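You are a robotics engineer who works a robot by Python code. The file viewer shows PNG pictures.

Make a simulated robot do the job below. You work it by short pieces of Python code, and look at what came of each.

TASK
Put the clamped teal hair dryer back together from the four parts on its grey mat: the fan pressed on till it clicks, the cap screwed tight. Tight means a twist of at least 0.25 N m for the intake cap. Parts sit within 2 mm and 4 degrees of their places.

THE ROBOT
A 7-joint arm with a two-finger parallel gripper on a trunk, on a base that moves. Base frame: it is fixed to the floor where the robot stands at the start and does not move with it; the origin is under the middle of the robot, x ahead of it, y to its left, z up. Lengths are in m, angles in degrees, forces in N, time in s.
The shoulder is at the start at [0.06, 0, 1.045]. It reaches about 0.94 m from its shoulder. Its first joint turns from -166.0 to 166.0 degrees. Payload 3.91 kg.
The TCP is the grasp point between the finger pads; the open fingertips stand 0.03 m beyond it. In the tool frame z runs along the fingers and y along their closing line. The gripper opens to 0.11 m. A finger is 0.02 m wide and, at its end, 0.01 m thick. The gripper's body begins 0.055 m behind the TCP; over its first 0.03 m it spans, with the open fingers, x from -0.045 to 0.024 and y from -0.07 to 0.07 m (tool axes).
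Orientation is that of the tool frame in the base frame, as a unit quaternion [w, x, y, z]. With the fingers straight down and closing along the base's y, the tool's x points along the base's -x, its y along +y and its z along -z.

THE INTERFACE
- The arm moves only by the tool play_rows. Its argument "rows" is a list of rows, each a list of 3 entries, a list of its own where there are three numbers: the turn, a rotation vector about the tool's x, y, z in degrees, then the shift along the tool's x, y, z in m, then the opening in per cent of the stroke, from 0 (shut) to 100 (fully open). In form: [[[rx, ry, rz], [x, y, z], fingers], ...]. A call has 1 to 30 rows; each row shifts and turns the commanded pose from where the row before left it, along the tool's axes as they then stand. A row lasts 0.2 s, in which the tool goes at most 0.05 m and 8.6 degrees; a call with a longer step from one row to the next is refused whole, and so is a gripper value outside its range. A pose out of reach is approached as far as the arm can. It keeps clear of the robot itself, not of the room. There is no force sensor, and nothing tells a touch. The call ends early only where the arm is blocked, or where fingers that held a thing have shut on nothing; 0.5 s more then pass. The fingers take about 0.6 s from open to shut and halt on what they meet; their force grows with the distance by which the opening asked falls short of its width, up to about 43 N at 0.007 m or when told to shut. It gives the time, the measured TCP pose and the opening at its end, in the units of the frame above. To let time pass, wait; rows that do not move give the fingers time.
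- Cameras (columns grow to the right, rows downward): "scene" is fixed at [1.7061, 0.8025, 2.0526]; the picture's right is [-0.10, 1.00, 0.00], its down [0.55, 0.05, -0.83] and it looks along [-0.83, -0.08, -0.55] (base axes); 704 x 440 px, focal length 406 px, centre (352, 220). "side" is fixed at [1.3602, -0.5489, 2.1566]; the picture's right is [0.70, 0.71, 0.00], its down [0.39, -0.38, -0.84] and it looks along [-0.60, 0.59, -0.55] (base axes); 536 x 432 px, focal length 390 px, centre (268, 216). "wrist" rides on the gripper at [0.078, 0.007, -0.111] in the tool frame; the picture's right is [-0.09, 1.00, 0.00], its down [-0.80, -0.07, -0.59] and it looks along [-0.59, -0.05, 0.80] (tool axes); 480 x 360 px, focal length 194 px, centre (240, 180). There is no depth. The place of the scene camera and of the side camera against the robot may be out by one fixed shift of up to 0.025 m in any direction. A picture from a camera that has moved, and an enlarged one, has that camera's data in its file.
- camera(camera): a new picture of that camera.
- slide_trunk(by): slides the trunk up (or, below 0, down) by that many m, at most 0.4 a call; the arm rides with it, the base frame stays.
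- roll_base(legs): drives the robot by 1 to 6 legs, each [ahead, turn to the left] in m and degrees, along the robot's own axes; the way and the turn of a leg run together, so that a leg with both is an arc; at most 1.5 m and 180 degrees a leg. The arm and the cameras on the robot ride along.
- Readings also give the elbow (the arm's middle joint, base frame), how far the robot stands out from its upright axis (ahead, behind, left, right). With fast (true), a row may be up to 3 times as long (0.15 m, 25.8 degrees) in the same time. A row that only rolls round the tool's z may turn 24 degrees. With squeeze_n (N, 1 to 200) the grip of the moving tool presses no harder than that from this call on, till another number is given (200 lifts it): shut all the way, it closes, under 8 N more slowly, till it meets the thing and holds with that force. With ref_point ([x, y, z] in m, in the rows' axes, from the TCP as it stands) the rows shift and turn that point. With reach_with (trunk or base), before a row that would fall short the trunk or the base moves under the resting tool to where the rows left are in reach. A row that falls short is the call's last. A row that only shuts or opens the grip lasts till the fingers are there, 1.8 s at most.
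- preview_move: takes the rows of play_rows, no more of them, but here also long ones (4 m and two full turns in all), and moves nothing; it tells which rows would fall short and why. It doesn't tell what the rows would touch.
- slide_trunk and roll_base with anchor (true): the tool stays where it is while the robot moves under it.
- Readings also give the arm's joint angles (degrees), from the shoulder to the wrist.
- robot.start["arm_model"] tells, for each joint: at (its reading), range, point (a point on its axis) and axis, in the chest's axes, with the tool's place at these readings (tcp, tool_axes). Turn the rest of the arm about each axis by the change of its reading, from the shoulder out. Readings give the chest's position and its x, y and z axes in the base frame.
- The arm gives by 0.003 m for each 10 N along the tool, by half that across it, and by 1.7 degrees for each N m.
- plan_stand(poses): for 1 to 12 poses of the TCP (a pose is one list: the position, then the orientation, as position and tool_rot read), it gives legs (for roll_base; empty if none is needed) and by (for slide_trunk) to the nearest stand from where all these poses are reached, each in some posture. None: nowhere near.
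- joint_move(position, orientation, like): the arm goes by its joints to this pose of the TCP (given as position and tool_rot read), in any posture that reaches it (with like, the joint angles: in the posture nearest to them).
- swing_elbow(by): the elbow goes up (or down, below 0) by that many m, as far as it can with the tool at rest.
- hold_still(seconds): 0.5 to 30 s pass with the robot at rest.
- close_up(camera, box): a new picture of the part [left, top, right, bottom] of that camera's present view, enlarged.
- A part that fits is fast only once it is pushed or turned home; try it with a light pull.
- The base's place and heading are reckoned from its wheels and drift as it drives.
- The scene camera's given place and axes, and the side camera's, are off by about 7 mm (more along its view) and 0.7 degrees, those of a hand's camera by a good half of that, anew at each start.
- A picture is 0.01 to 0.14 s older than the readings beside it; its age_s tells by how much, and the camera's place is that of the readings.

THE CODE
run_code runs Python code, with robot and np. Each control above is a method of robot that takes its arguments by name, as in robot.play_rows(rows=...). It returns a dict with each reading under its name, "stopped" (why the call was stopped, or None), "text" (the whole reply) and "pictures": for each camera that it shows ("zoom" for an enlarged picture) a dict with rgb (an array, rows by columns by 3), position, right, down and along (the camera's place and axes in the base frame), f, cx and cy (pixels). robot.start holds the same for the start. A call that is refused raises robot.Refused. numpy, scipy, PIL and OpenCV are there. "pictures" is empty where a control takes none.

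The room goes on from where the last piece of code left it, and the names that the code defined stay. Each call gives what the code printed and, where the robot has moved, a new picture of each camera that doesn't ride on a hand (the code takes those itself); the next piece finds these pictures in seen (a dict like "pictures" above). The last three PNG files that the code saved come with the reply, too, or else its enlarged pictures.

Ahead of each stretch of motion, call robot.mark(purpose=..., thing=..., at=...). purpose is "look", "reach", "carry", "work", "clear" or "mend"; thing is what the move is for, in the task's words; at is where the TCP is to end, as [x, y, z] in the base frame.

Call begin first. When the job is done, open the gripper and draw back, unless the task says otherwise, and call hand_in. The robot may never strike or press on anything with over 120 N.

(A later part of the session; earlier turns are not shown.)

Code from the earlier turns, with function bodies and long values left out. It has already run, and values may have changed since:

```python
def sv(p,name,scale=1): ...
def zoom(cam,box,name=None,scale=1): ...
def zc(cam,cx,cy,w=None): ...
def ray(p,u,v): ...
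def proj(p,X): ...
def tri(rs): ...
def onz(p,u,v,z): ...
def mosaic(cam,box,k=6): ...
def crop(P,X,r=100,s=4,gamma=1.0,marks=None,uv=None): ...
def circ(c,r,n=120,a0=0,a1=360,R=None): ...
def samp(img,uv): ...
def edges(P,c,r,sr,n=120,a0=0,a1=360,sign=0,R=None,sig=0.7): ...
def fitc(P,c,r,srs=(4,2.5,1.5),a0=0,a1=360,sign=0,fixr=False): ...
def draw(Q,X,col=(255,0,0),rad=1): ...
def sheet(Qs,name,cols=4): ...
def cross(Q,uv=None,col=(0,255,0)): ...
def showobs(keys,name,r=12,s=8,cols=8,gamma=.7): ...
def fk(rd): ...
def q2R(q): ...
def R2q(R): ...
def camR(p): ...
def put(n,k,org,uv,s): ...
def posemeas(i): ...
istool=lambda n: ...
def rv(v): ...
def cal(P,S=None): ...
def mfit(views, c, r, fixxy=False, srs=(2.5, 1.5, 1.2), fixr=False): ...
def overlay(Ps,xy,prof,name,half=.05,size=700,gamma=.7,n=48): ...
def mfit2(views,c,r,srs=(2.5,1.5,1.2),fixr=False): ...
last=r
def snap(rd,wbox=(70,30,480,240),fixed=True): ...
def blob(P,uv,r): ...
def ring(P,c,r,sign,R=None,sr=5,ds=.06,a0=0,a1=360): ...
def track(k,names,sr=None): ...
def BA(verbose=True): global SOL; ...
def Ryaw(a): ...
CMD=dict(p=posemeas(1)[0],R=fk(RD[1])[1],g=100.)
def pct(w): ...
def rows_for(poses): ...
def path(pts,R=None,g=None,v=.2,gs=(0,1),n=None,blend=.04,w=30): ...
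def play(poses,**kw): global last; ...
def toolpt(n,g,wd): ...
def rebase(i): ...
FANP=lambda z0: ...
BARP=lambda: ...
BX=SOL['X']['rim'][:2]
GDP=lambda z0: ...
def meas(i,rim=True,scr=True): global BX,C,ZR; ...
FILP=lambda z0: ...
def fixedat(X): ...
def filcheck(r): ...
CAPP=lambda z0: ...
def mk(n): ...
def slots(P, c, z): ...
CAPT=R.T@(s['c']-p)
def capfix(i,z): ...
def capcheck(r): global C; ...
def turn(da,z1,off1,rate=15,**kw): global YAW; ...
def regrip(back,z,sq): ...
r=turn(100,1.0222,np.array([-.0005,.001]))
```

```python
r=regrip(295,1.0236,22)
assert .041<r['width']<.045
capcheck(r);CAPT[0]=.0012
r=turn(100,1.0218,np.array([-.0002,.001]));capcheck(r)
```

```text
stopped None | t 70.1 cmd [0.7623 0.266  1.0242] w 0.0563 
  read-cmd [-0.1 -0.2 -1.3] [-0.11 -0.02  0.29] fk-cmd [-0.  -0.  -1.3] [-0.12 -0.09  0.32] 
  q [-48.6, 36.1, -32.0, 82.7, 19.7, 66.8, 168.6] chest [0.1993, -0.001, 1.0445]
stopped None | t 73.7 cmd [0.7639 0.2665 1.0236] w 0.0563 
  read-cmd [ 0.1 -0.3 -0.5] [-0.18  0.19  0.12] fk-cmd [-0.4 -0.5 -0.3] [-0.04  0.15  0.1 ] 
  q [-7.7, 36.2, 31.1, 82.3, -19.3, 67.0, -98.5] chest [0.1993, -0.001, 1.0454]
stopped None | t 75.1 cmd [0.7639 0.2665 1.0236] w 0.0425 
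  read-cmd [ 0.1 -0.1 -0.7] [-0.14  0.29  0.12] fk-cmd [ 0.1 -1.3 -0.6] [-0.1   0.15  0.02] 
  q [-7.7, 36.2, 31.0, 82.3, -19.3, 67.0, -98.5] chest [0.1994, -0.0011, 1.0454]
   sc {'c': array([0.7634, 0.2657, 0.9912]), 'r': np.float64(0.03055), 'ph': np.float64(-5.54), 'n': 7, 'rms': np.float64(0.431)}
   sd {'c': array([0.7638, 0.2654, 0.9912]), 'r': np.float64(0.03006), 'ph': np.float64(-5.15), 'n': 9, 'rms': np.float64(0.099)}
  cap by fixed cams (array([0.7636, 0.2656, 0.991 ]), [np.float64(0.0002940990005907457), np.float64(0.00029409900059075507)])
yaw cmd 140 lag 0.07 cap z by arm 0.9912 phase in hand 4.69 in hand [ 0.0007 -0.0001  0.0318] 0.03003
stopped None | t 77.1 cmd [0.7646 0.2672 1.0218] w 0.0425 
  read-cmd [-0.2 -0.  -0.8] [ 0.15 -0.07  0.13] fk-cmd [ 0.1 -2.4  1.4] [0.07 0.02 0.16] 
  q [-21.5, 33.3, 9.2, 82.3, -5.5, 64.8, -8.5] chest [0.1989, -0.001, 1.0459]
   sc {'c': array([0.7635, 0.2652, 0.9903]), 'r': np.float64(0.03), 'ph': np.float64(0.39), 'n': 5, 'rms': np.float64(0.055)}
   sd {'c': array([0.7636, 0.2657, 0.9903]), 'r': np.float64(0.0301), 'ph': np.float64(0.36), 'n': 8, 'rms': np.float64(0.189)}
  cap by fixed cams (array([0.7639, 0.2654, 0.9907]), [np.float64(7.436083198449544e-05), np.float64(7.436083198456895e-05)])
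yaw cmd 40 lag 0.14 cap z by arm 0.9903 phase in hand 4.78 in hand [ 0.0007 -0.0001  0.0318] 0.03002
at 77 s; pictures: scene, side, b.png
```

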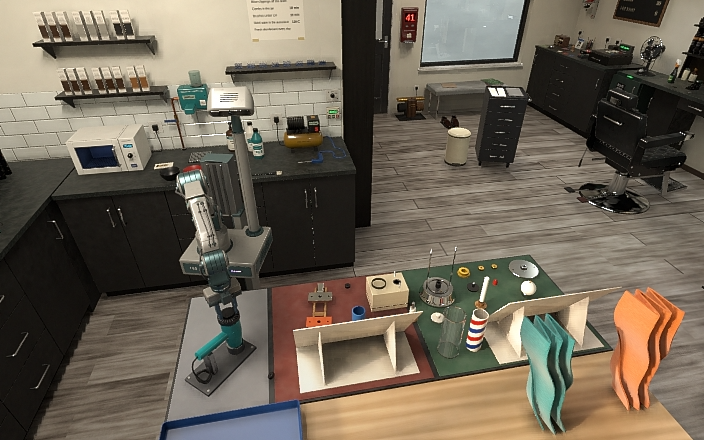

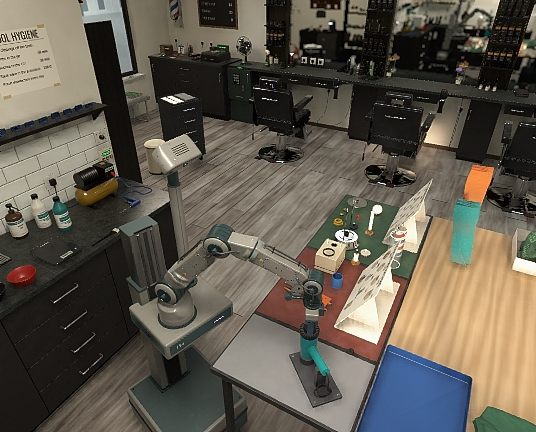

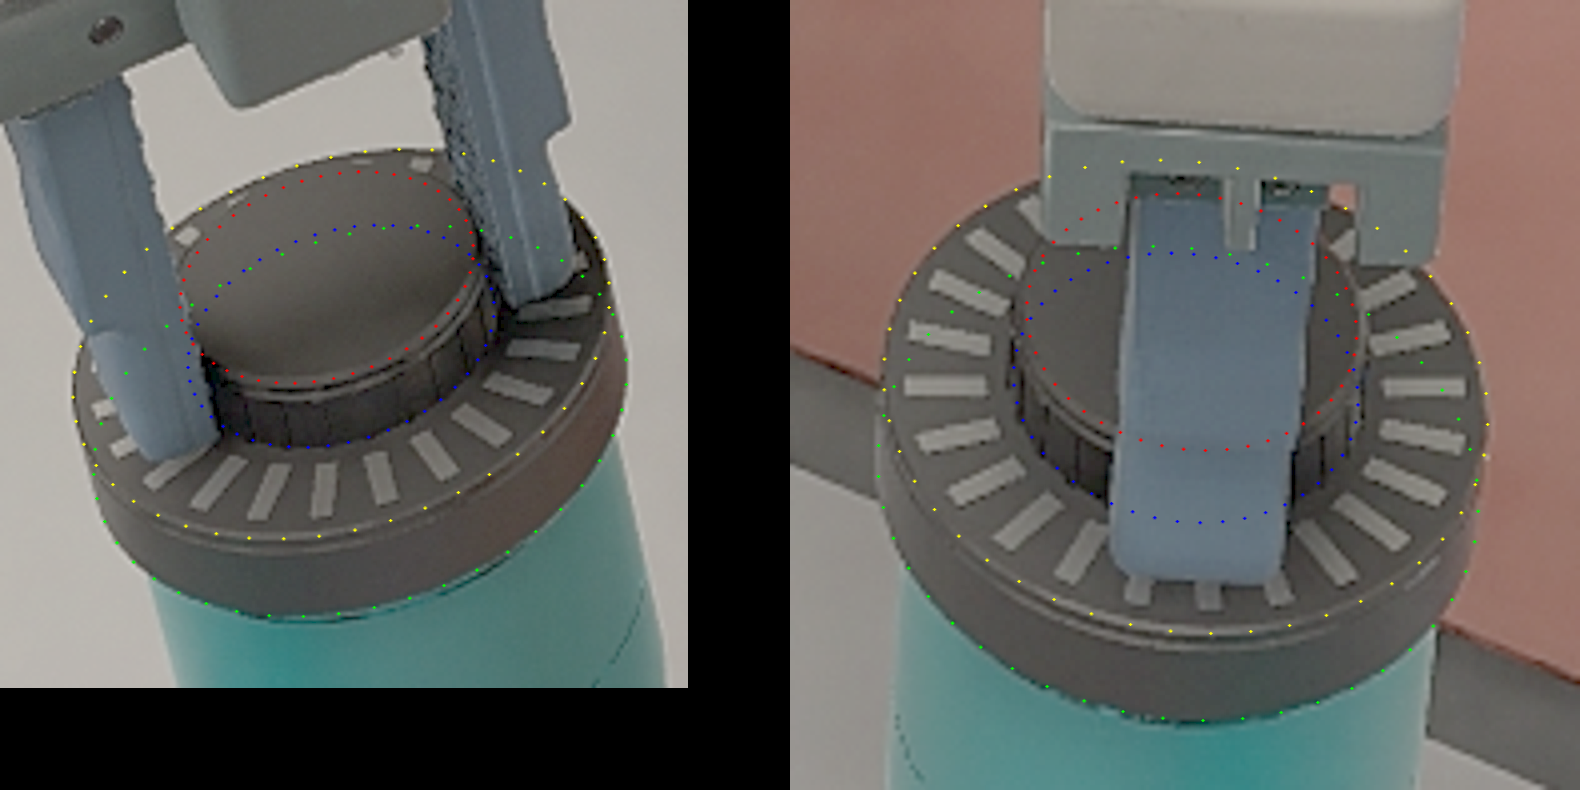

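```python
CAPT[0]=.0007
r=turn(95,1.0212,np.array([-.0003,.0008]));capcheck(r)
```

```text
stopped None | t 79.0 cmd [0.764  0.2657 1.0212] w 0.0425 
  read-cmd [ 0.4 -1.1  0. ] [ 0.05 -0.15 -0.03] fk-cmd [ 0.4 -2.2  0.7] [-0.13 -0.13 -0.14] 
  q [-35.2, 33.4, -11.4, 82.6, 6.7, 64.6, 78.0] chest [0.1989, -0.0013, 1.0459]
   sc {'c': array([0.7631, 0.2649, 0.9898]), 'r': np.float64(0.03036), 'ph': np.float64(-4.08), 'n': 3, 'rms': np.float64(0.036)}
   sd {'c': array([0.7636, 0.2656, 0.9898]), 'r': np.float64(0.02998), 'ph': np.float64(-5.11), 'n': 8, 'rms': np.float64(0.052)}
  cap by fixed cams (array([0.7639, 0.2652, 0.9905]), [np.float64(0.00018204101955068068), np.float64(0.00018204101955059728)])
yaw cmd -55 lag -0.08 cap z by arm 0.9898 phase in hand 4.69 in hand [ 0.0008 -0.0001  0.0318] 0.03003
at 79 s; pictures: scene, side, b.png
```

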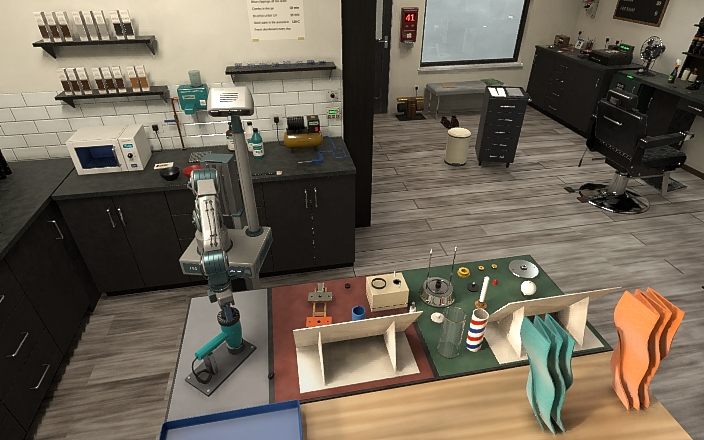

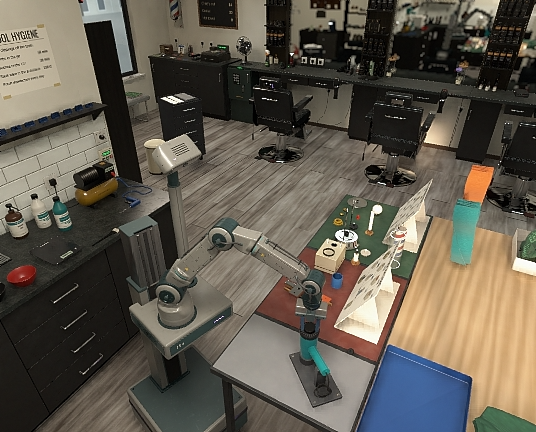

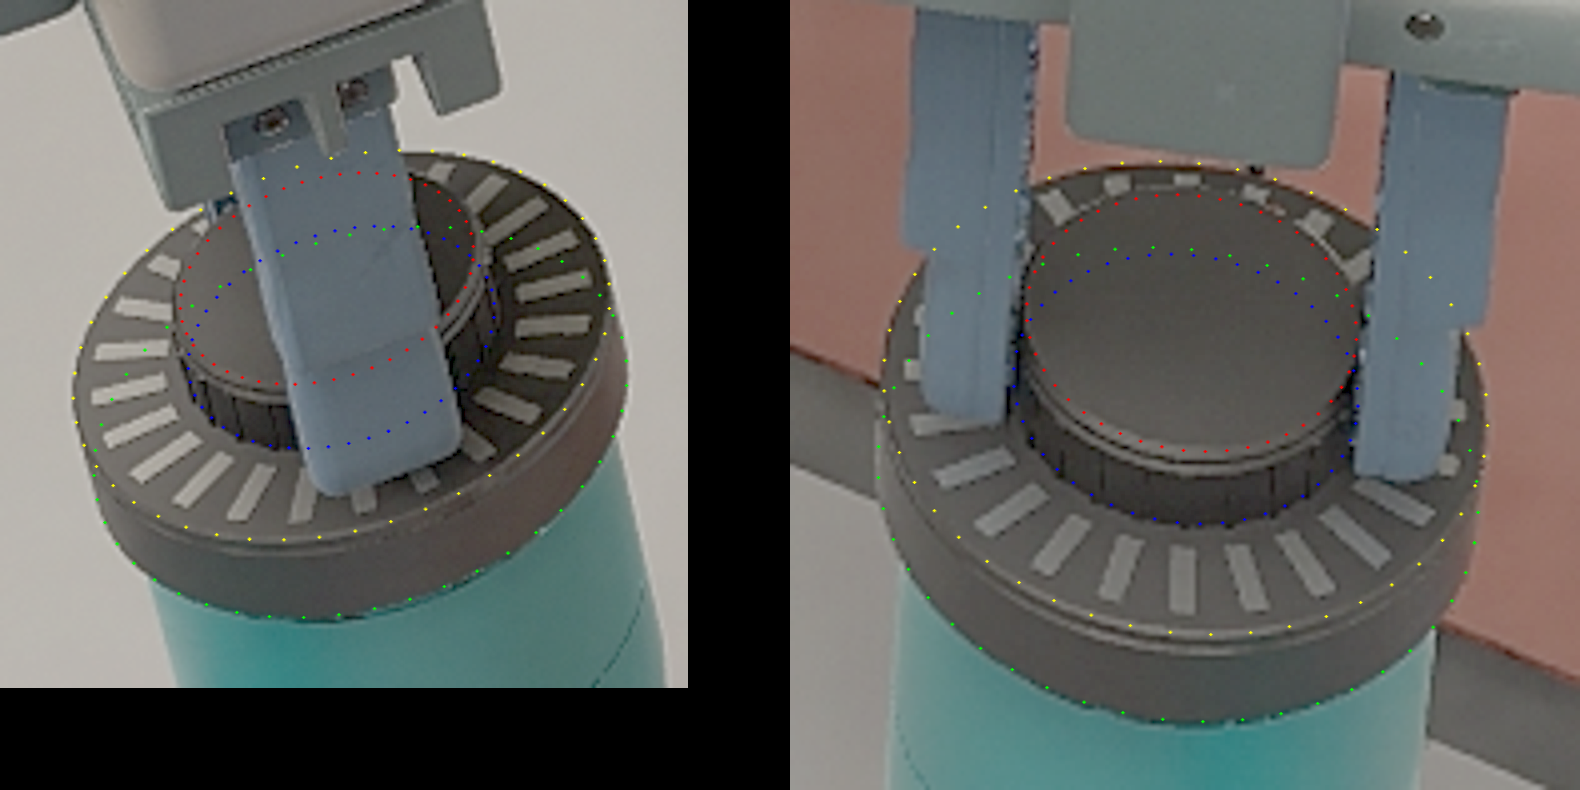

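```python
r=turn(100,1.0206,np.array([-.0005,.001]));capcheck(r)
```

```text
stopped None | t 81.0 cmd [0.7628 0.2662 1.0206] w 0.0425 
  read-cmd [ 0.7 -0.8 -0.6] [-0.14  0.09 -0.04] fk-cmd [-0.3 -1.5  1.1] [-0.18  0.11 -0.12] 
  q [-49.1, 36.7, -33.1, 82.6, 20.6, 67.0, 168.3] chest [0.1985, -0.0013, 1.0459]
   sc {'c': array([0.7634, 0.2652, 0.989 ]), 'r': np.float64(0.03009), 'ph': np.float64(-0.07), 'n': 8, 'rms': np.float64(0.063)}
   sd {'c': array([0.7636, 0.2661, 0.989 ]), 'r': np.float64(0.03057), 'ph': np.float64(-0.24), 'n': 7, 'rms': np.float64(0.357)}
  cap by fixed cams (array([0.7641, 0.2655, 0.9899]), [np.float64(4.4404704111992565e-05), np.float64(4.4404704111591125e-05)])
yaw cmd -155 lag -0.08 cap z by arm 0.989 phase in hand 4.89 in hand [0.0007 0.0001 0.0318] 0.03006
at 81 s; pictures: scene, side, b.png
```

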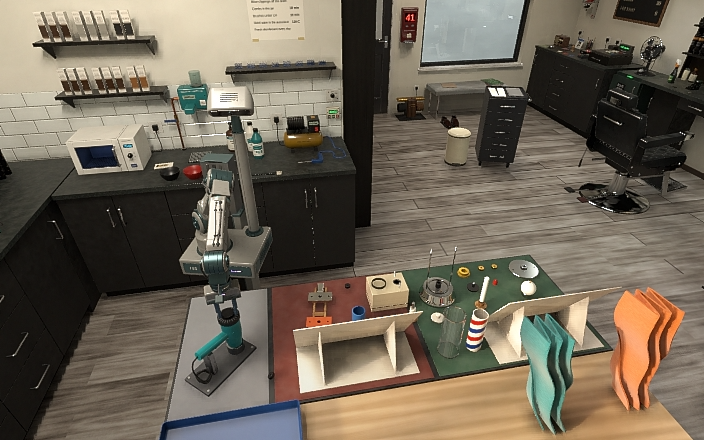

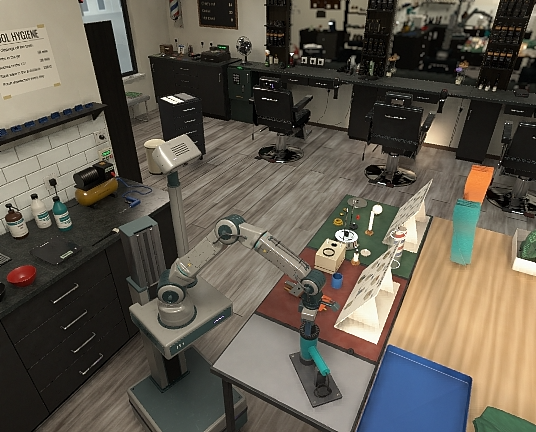

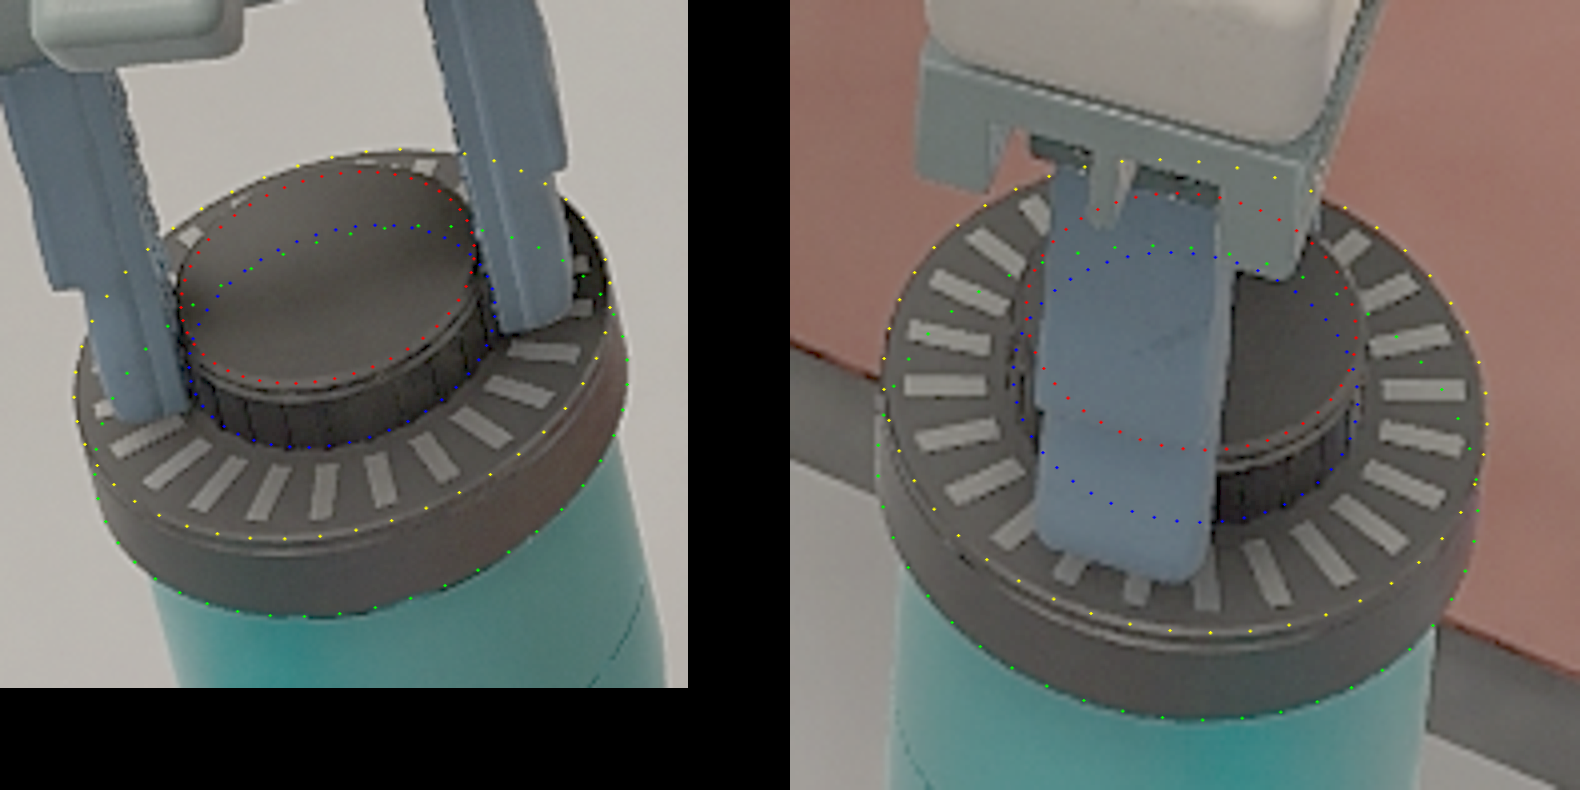

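```python
r=regrip(295,1.022,22)
assert .041<r['width']<.045
capcheck(r);CAPT[0]=.0007
r=turn(100,1.0202,np.array([-.0002,.001]));capcheck(r)
```

```text
stopped None | t 81.9 cmd [0.7628 0.2662 1.0226] w 0.0569 
  read-cmd [ 0.  -0.9  1.5] [-0.14  0.09 -0.04] fk-cmd [-0.8 -1.   1.1] [-0.21  0.02 -0.12] 
  q [-49.2, 36.5, -33.2, 82.6, 20.5, 67.1, 168.4] chest [0.1985, -0.001, 1.0459]
stopped None | t 85.5 cmd [0.7639 0.2665 1.022 ] w 0.0569 
  read-cmd [ 0.6 -1.9  0.8] [-0.25 -0.03  0.12] fk-cmd [-0.  -1.8  1. ] [-0.14 -0.07  0.29] 
  q [-7.1, 36.4, 31.9, 82.4, -20.1, 66.9, -98.3] chest [0.1985, -0.001, 1.0459]
stopped None | t 86.4 cmd [0.7639 0.2665 1.022 ] w 0.0429 
  read-cmd [ 0.9 -1.5  0.7] [-0.33 -0.24  0.12] fk-cmd [ 1.1 -2.7  1.6] [-0.18 -0.3   0.14] 
  q [-7.1, 36.3, 31.8, 82.4, -20.2, 66.8, -98.2] chest [0.1987, -0.0011, 1.0459]
   sc {'c': array([0.7651, 0.2665, 0.9914]), 'r': np.float64(0.03043), 'ph': np.float64(-0.85), 'n': 4, 'rms': np.float64(0.27)}
   sd {'c': array([0.7648, 0.2641, 0.9914]), 'r': np.float64(0.02996), 'ph': np.float64(-0.51), 'n': 8, 'rms': np.float64(0.089)}
  cap by fixed cams (array([0.7636, 0.2656, 0.9895]), [np.float64(0.0002709320383560776), np.float64(0.00027093203835584025)])
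yaw cmd 140 lag 0.13 cap z by arm 0.9914 phase in hand 9.29 in hand [-0.0006  0.      0.0318] 0.02976
stopped None | t 88.4 cmd [0.7643 0.2669 1.0202] w 0.0429 
  read-cmd [-1.  -2.3  1.6] [-0.04  0.11 -0.01] fk-cmd [-1.3 -1.1  2.8] [-0.12  0.12 -0.03] 
  q [-21.2, 33.4, 9.8, 82.3, -6.0, 65.0, -7.9] chest [0.1979, -0.0002, 1.0458]
   sc {'c': array([0.7653, 0.2664, 0.9906]), 'r': np.float64(0.02993), 'ph': np.float64(4.4), 'n': 6, 'rms': np.float64(0.044)}
   sd {'c': array([0.7649, 0.2646, 0.9906]), 'r': np.float64(0.03042), 'ph': np.float64(4.39), 'n': 7, 'rms': np.float64(0.246)}
  cap by fixed cams (array([0.7641, 0.2656, 0.9892]), [np.float64(0.00014719866025694755), np.float64(0.000147198660257069)])
yaw cmd 40 lag -0.02 cap z by arm 0.9906 phase in hand 9.17 in hand [-0.0005 -0.      0.0318] 0.02976
at 88 s; pictures: scene, side, b.png
```

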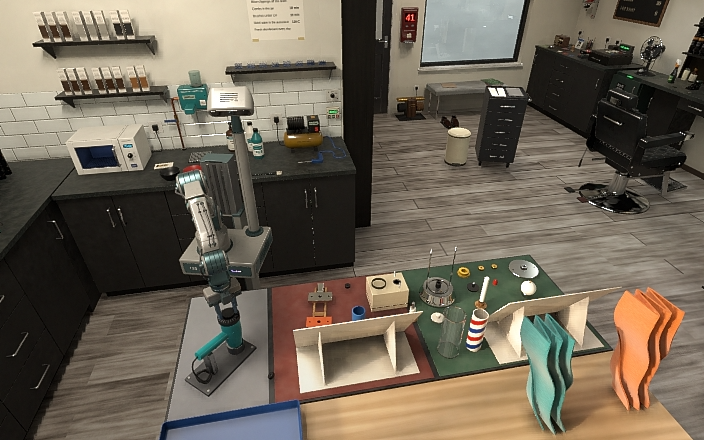

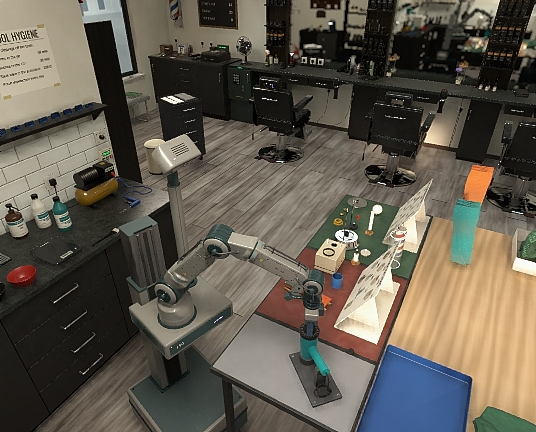

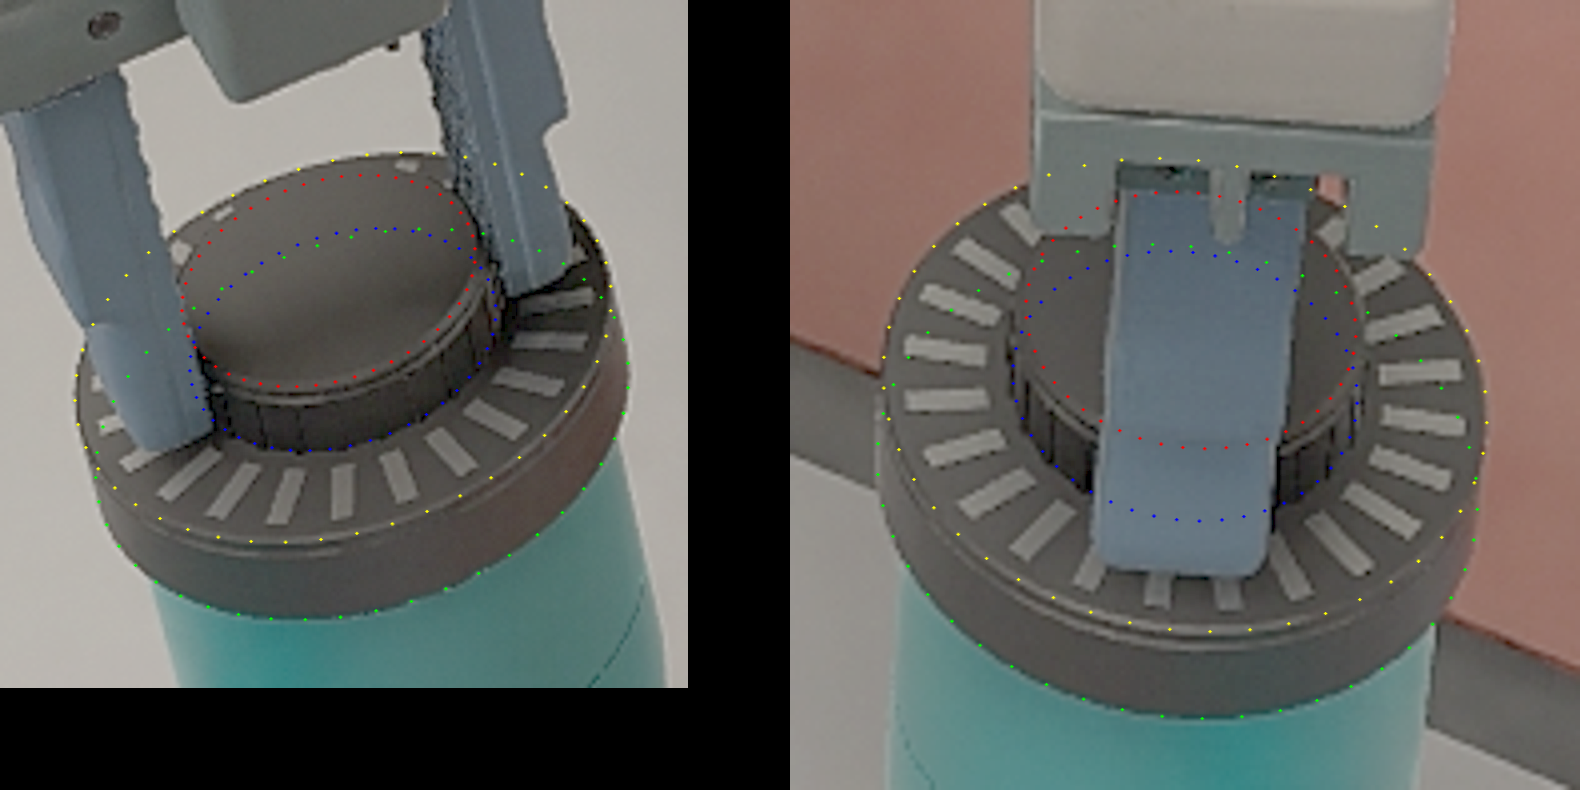

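```python
CAPT[:]=[-.0011,0,.033]
r=turn(70,1.0205,np.array([0,.0012]),rate=12);capcheck(r)
```

```text
stopped None | t 90.5 cmd [0.763  0.2672 1.0205] w 0.0429 
  read-cmd [ 1.6 -0.8  0.8] [0.06 0.22 0.57] fk-cmd [ 0.3 -1.6  0.9] [0.02 0.19 0.54] 
  q [-31.0, 33.2, -5.1, 82.5, 3.2, 64.6, 54.9] chest [0.1983, 0.0001, 1.0458]
   sc {'c': array([0.7629, 0.2655, 0.9883]), 'r': np.float64(0.03069), 'ph': np.float64(-5.95), 'n': 8, 'rms': np.float64(0.389)}
   sd {'c': array([0.7637, 0.2657, 0.9883]), 'r': np.float64(0.03), 'ph': np.float64(-5.49), 'n': 8, 'rms': np.float64(0.047)}
  cap by fixed cams (array([0.7636, 0.2656, 0.9887]), [np.float64(0.00036125754580472225), np.float64(0.00036125754580486926)])
yaw cmd -30 lag 0.55 cap z by arm 0.9883 phase in hand 9.21 in hand [-0.0016  0.0001  0.033 ] 0.02995
at 91 s; pictures: scene, side, b.png
```

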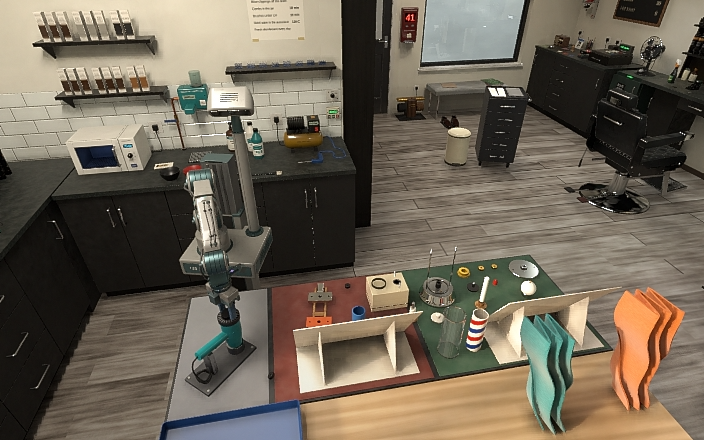

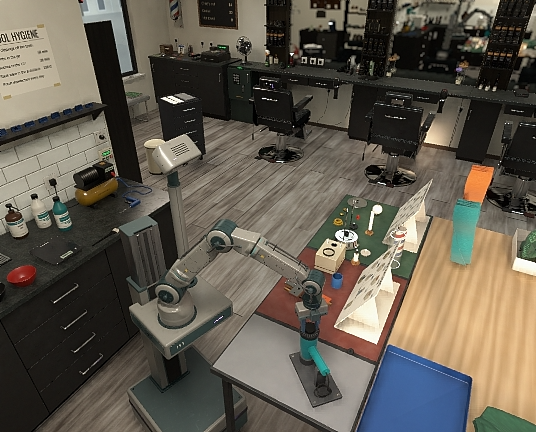

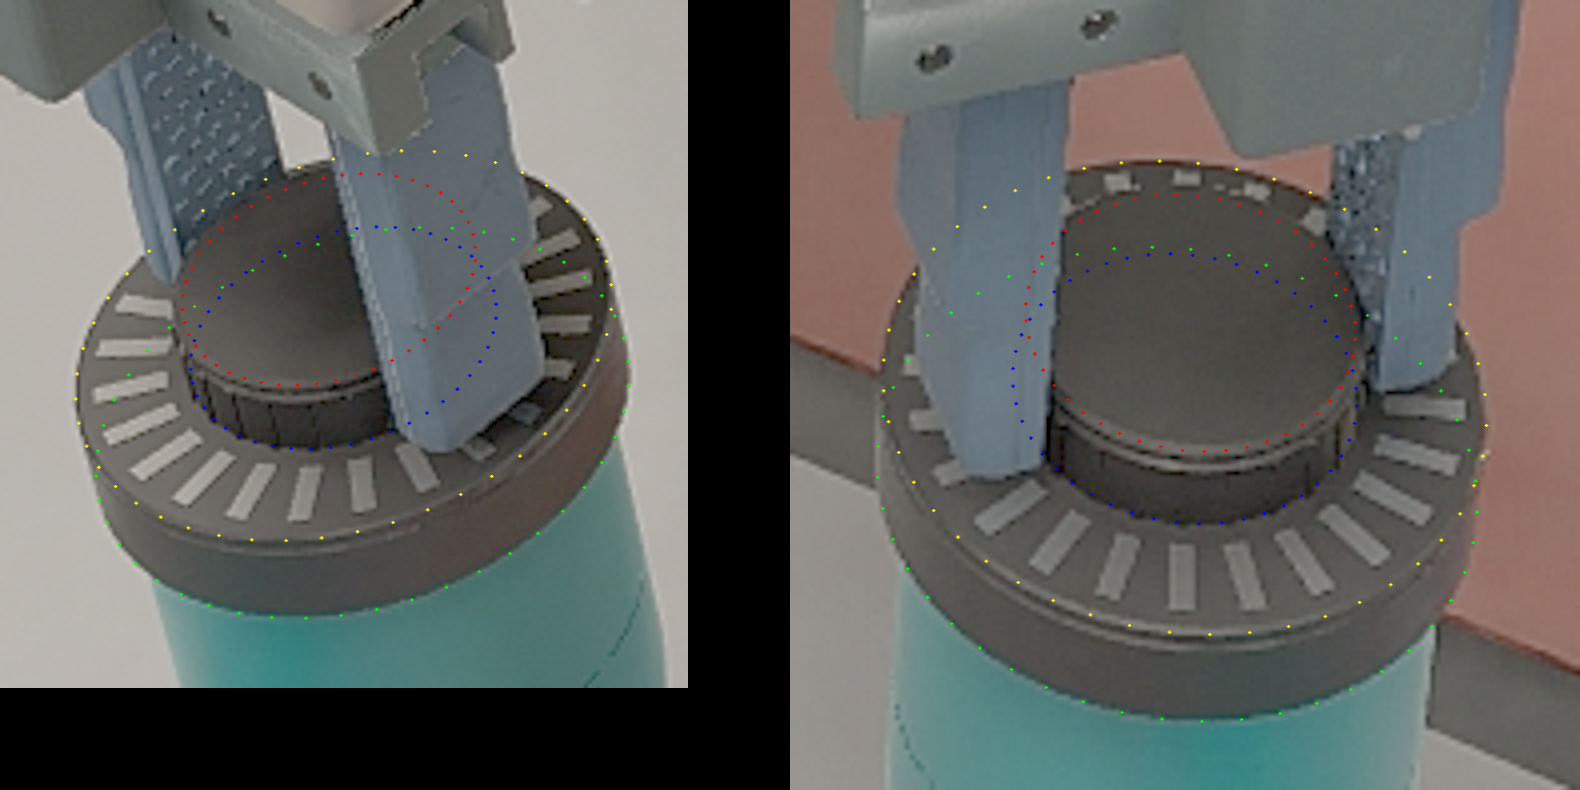

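```python
CAPT[0]=-.0014
r=turn(12,1.0207,np.array([-.0002,.0013]),rate=4);capcheck(r)
```

```text
stopped None | t 91.7 cmd [0.7627 0.2677 1.0207] w 0.0429 
  read-cmd [ 0.4  0.2 -0.4] [0.08 0.21 0.42] fk-cmd [-0.9  0.5  0.7] [0.03 0.22 0.38] 
  q [-33.0, 33.3, -7.7, 82.5, 4.8, 64.7, 66.2] chest [0.1982, 0.0002, 1.0458]
   sc {'c': array([0.7622, 0.2653, 0.9878]), 'r': np.float64(0.03101), 'ph': np.float64(-5.86), 'n': 7, 'rms': np.float64(0.445)}
   sd {'c': array([0.7634, 0.266 , 0.9878]), 'r': np.float64(0.03001), 'ph': np.float64(-5.45), 'n': 8, 'rms': np.float64(0.058)}
  cap by fixed cams (array([0.7635, 0.2657, 0.9887]), [np.float64(0.0004713024353434378), np.float64(0.0004713024353435803)])
yaw cmd -42 lag 0.4 cap z by arm 0.9878 phase in hand 6.05 in hand [-0.003  -0.0002  0.033 ] 0.03026
at 92 s; pictures: scene, side, b.png
```

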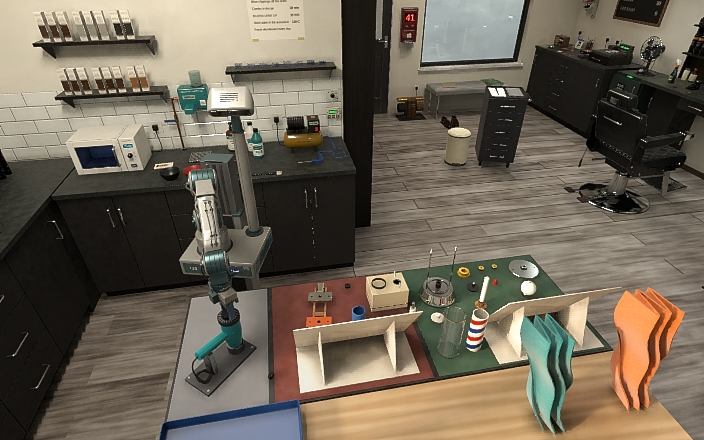

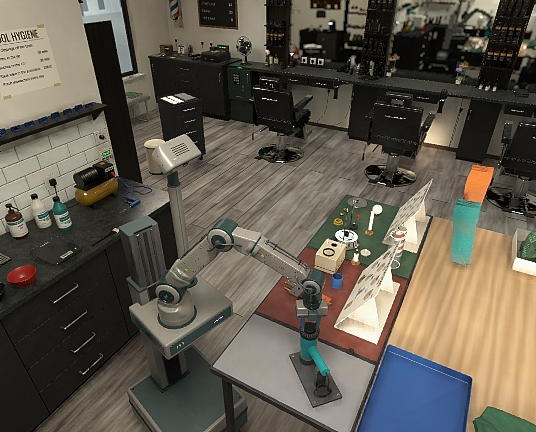

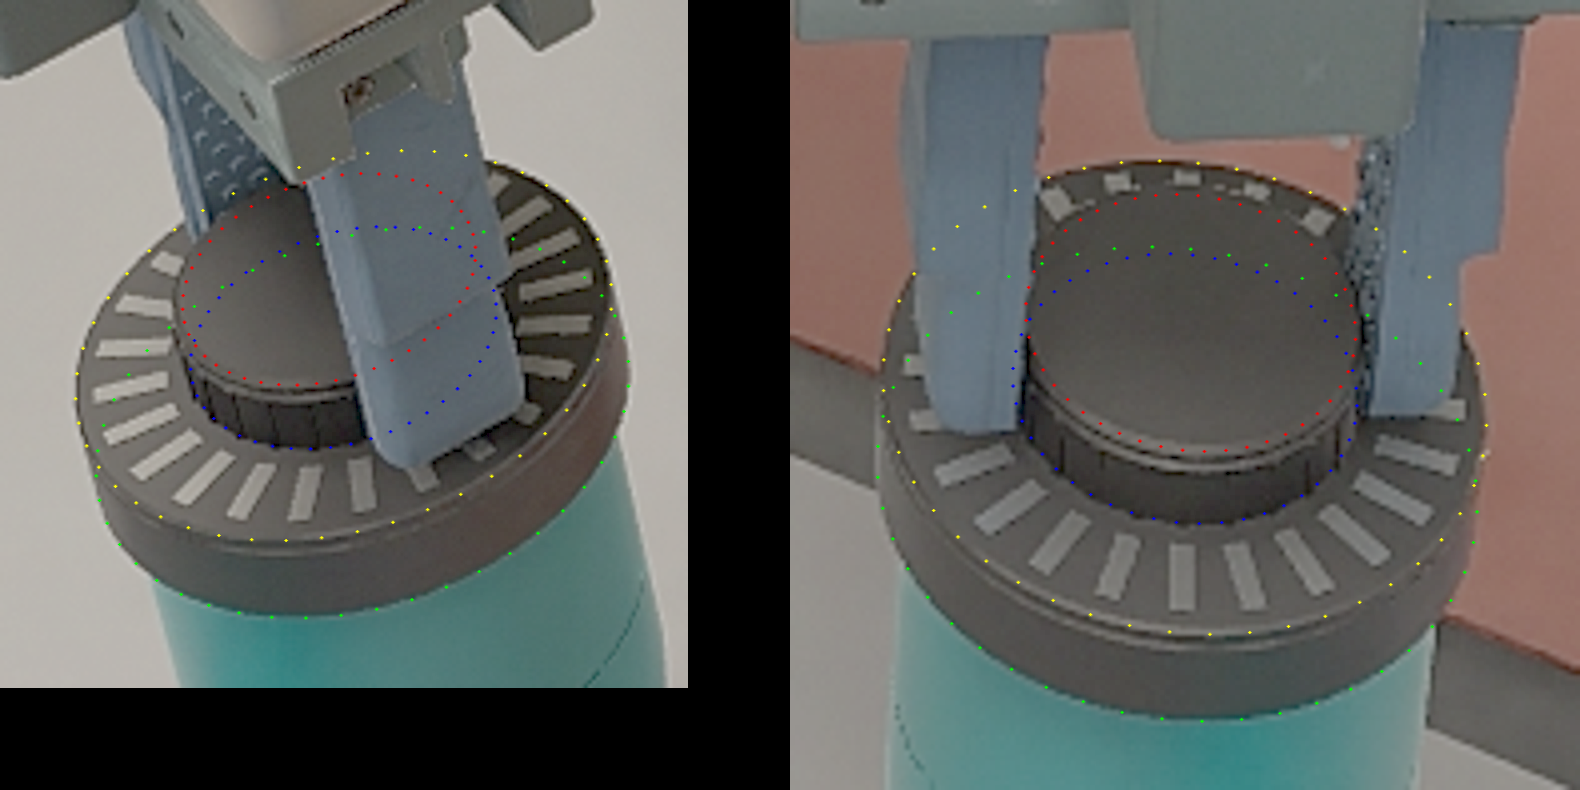

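```python
play([(CMD['p'],CMD['R'],0)],squeeze_n=43)
r=turn(6,1.0207,np.array([-.0002,.0011]),rate=2);capcheck(r)
```

```text
stopped None | t 92.2 cmd [0.7627 0.2677 1.0207] w 0.0427 
  read-cmd [ 0.4  0.2 -0.4] [0.08 0.21 0.42] fk-cmd [-0.8  0.4  0.7] [0.03 0.22 0.29] 
  q [-33.0, 33.3, -7.7, 82.5, 4.8, 64.7, 66.3] chest [0.1983, 0.0001, 1.0458]
stopped None | t 93.3 cmd [0.7628 0.2676 1.0207] w 0.042 
  read-cmd [-1.3  0.7  0. ] [0.05 0.1  0.97] fk-cmd [-1.4  0.5  0.7] [0.01 0.2  0.89] 
  q [-33.8, 33.3, -8.9, 82.6, 5.5, 64.7, 71.2] chest [0.1982, 0.0002, 1.0458]
   sc {'c': array([0.7629, 0.2647, 0.9881]), 'r': np.float64(0.03044), 'ph': np.float64(-4.71), 'n': 5, 'rms': np.float64(0.138)}
   sd {'c': array([0.7635, 0.2659, 0.9881]), 'r': np.float64(0.03006), 'ph': np.float64(-5.46), 'n': 8, 'rms': np.float64(0.062)}
  cap by fixed cams (array([0.764 , 0.2652, 0.9892]), [np.float64(0.0001725182775796557), np.float64(0.00017251827757991533)])
yaw cmd -48 lag 0.93 cap z by arm 0.9881 phase in hand 11.39 in hand [-0.0036 -0.0002  0.033 ] 0.03018
at 93 s; pictures: scene, side, b.png
```

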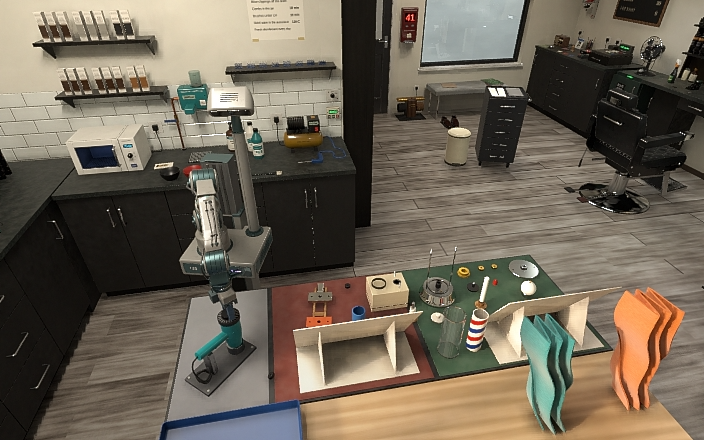

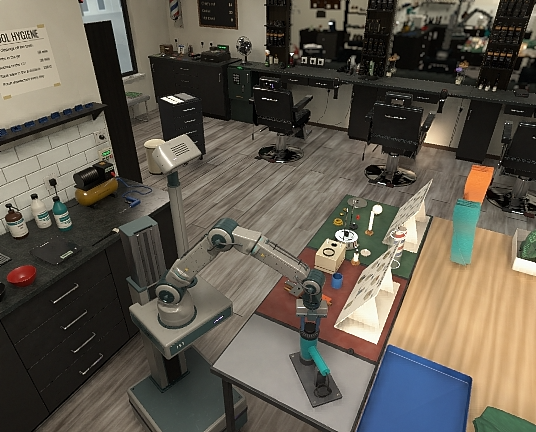

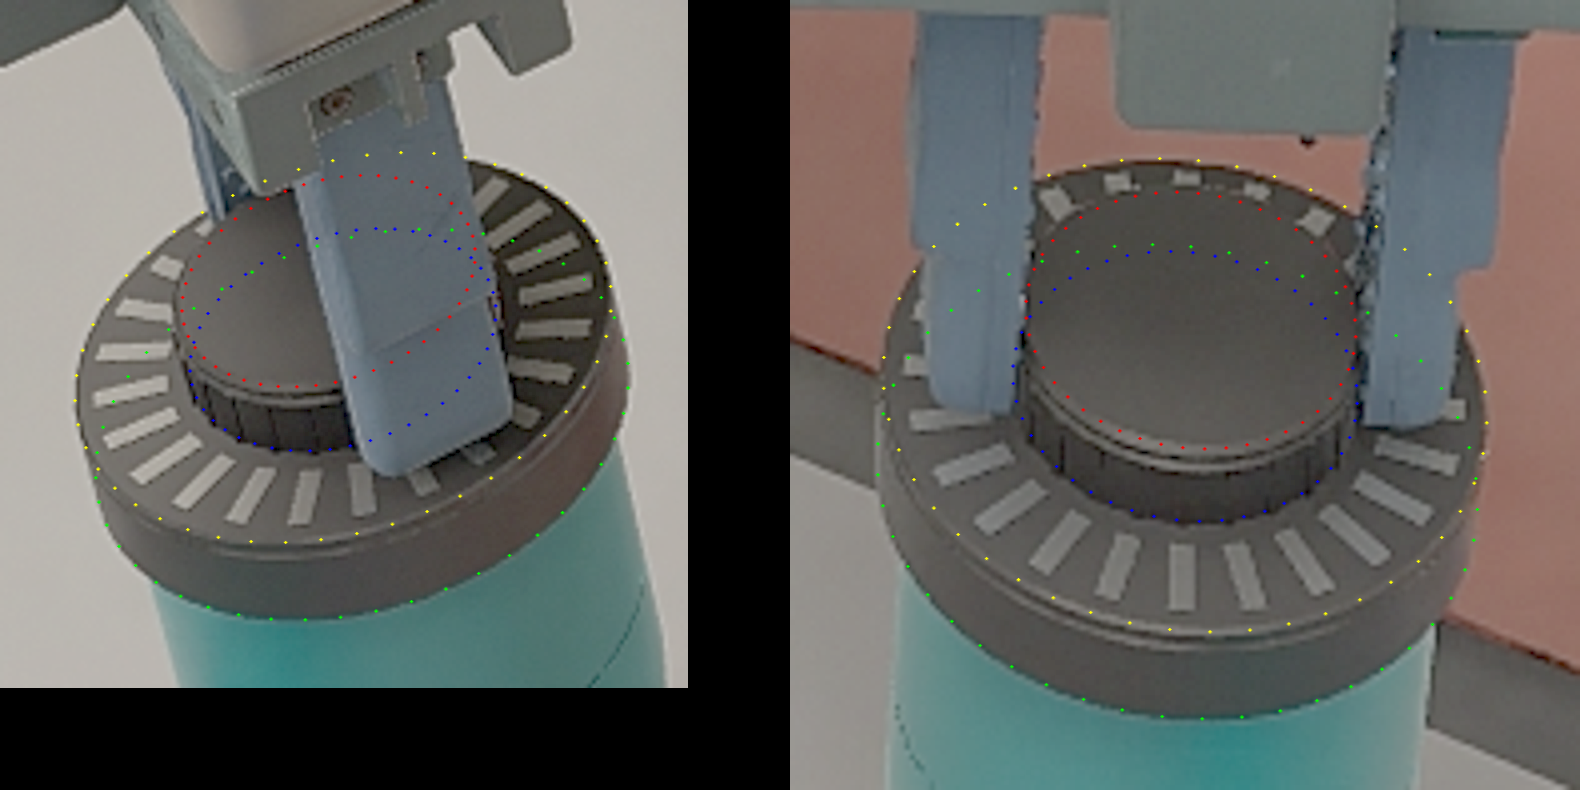

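```python
robot.mark(purpose='clear',thing='intake cap',at=[.66,.25,1.15])
play([(CMD['p'],CMD['R'],pct(.06)),(CMD['p'],CMD['R'],pct(.064))])
assert last['width']>.055
p0=CMD['p']
r=play(path([[p0[0],p0[1],1.11],[.66,.25,1.15]],g=100,gs=(0,.7),blend=.04),squeeze_n=200)
FB=fixedat(np.r_[BX,.985])
rs=[]
for P in FB:
    s=slots(P,BX,.9887);print(s);rs.append(ray(P,*proj(P,s['c'])[0]))
print(tri(rs),BX)
overlay(FB,BX,CAPP(.9887-.017),'a.png',half=.06,size=900,n=48,gamma=.6)
E=mosaic('scene',[160,240,510,440]);sv(E,'b.png',.7)
```

```text
stopped None | t 94.0 cmd [0.7628 0.2676 1.0207] w 0.0639 
  read-cmd [-1.1  0.9 -0.4] [-0.06  0.15  0.2 ] fk-cmd [-0.6  0.3  0.4] [-0.01  0.18  0.07] 
  q [-33.9, 33.4, -9.1, 82.5, 5.6, 64.7, 71.9] chest [0.1983, 0.0002, 1.0458]
stopped None | t 95.8 cmd [0.66 0.25 1.15] w 0.11 
  read-cmd [-1.2 -0.4  0.3] [0.  0.  0.2] fk-cmd [-1.5  0.9  0.7] [ 0.06 -0.05  0.11] 
  q [-39.1, 13.4, -8.7, 91.3, 2.1, 75.4, 78.1] chest [0.1981, 0.0001, 1.0458]
{'c': array([0.7638, 0.2654, 0.9887]), 'r': np.float64(0.03012), 'ph': np.float64(-5.31), 'n': 9, 'rms': np.float64(0.178)}
{'c': array([0.7638, 0.2654, 0.9887]), 'r': np.float64(0.03005), 'ph': np.float64(-5.33), 'n': 12, 'rms': np.float64(0.135)}
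(array([0.7639, 0.2654, 0.9888]), [np.float64(8.46889350087972e-05), np.float64(8.468893500877959e-05)]) [0.7639 0.2655]
at 96 s; pictures: scene, side, a.png, b.png
```

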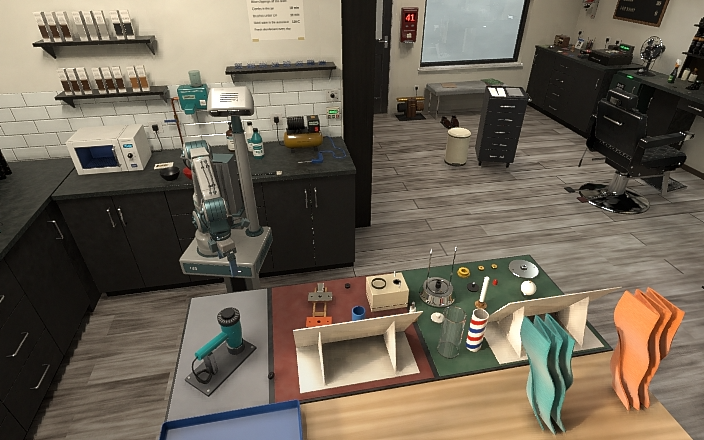

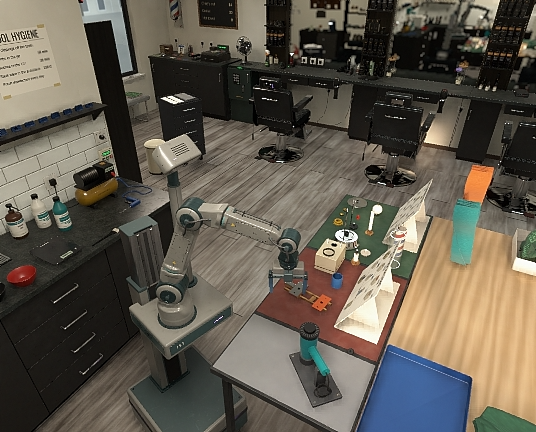

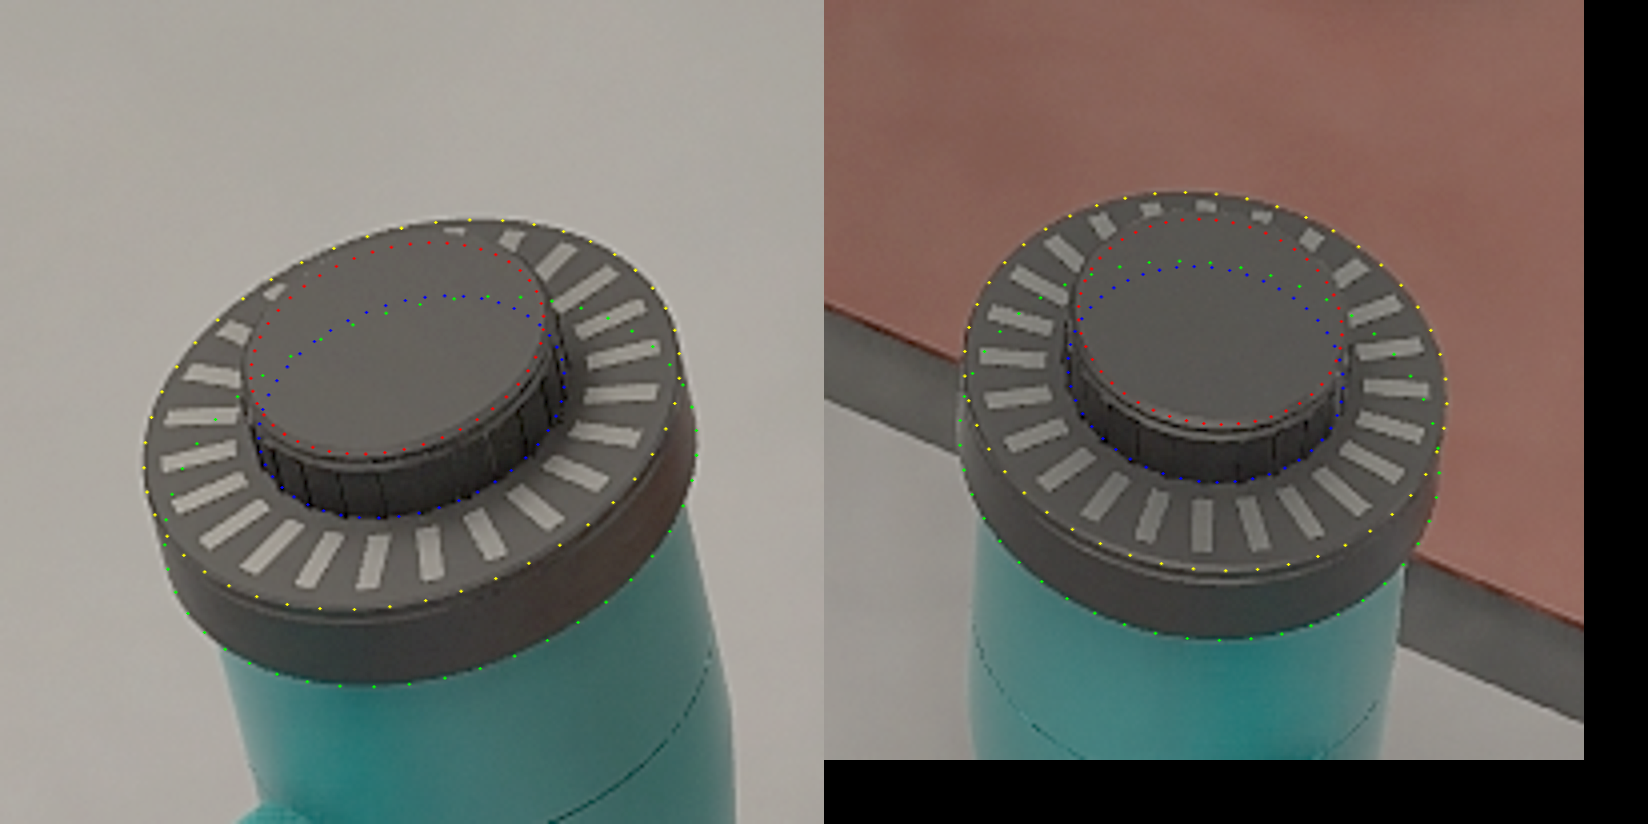

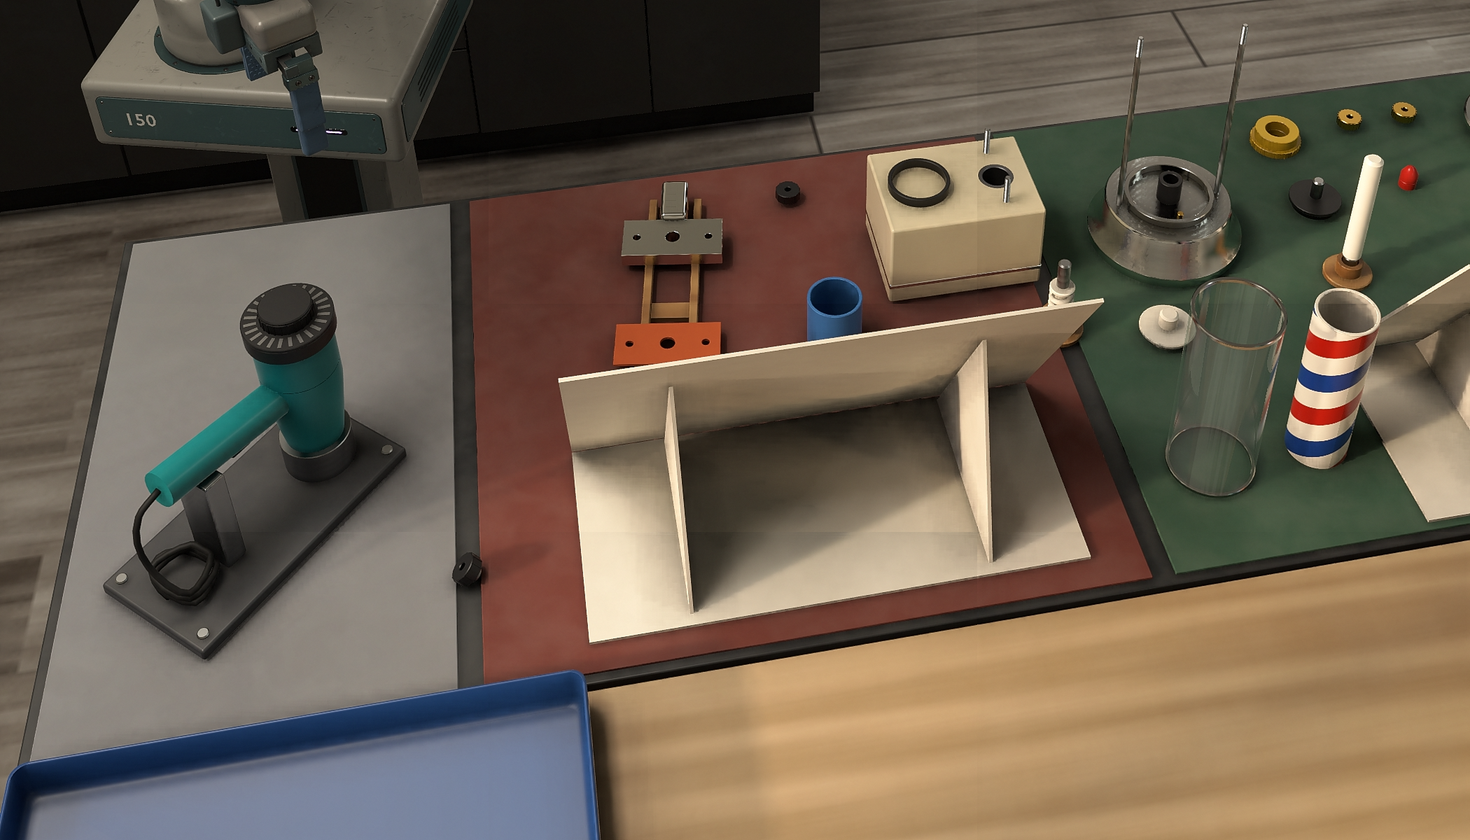

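Request:
hand_in()

```text
Handed in.
```

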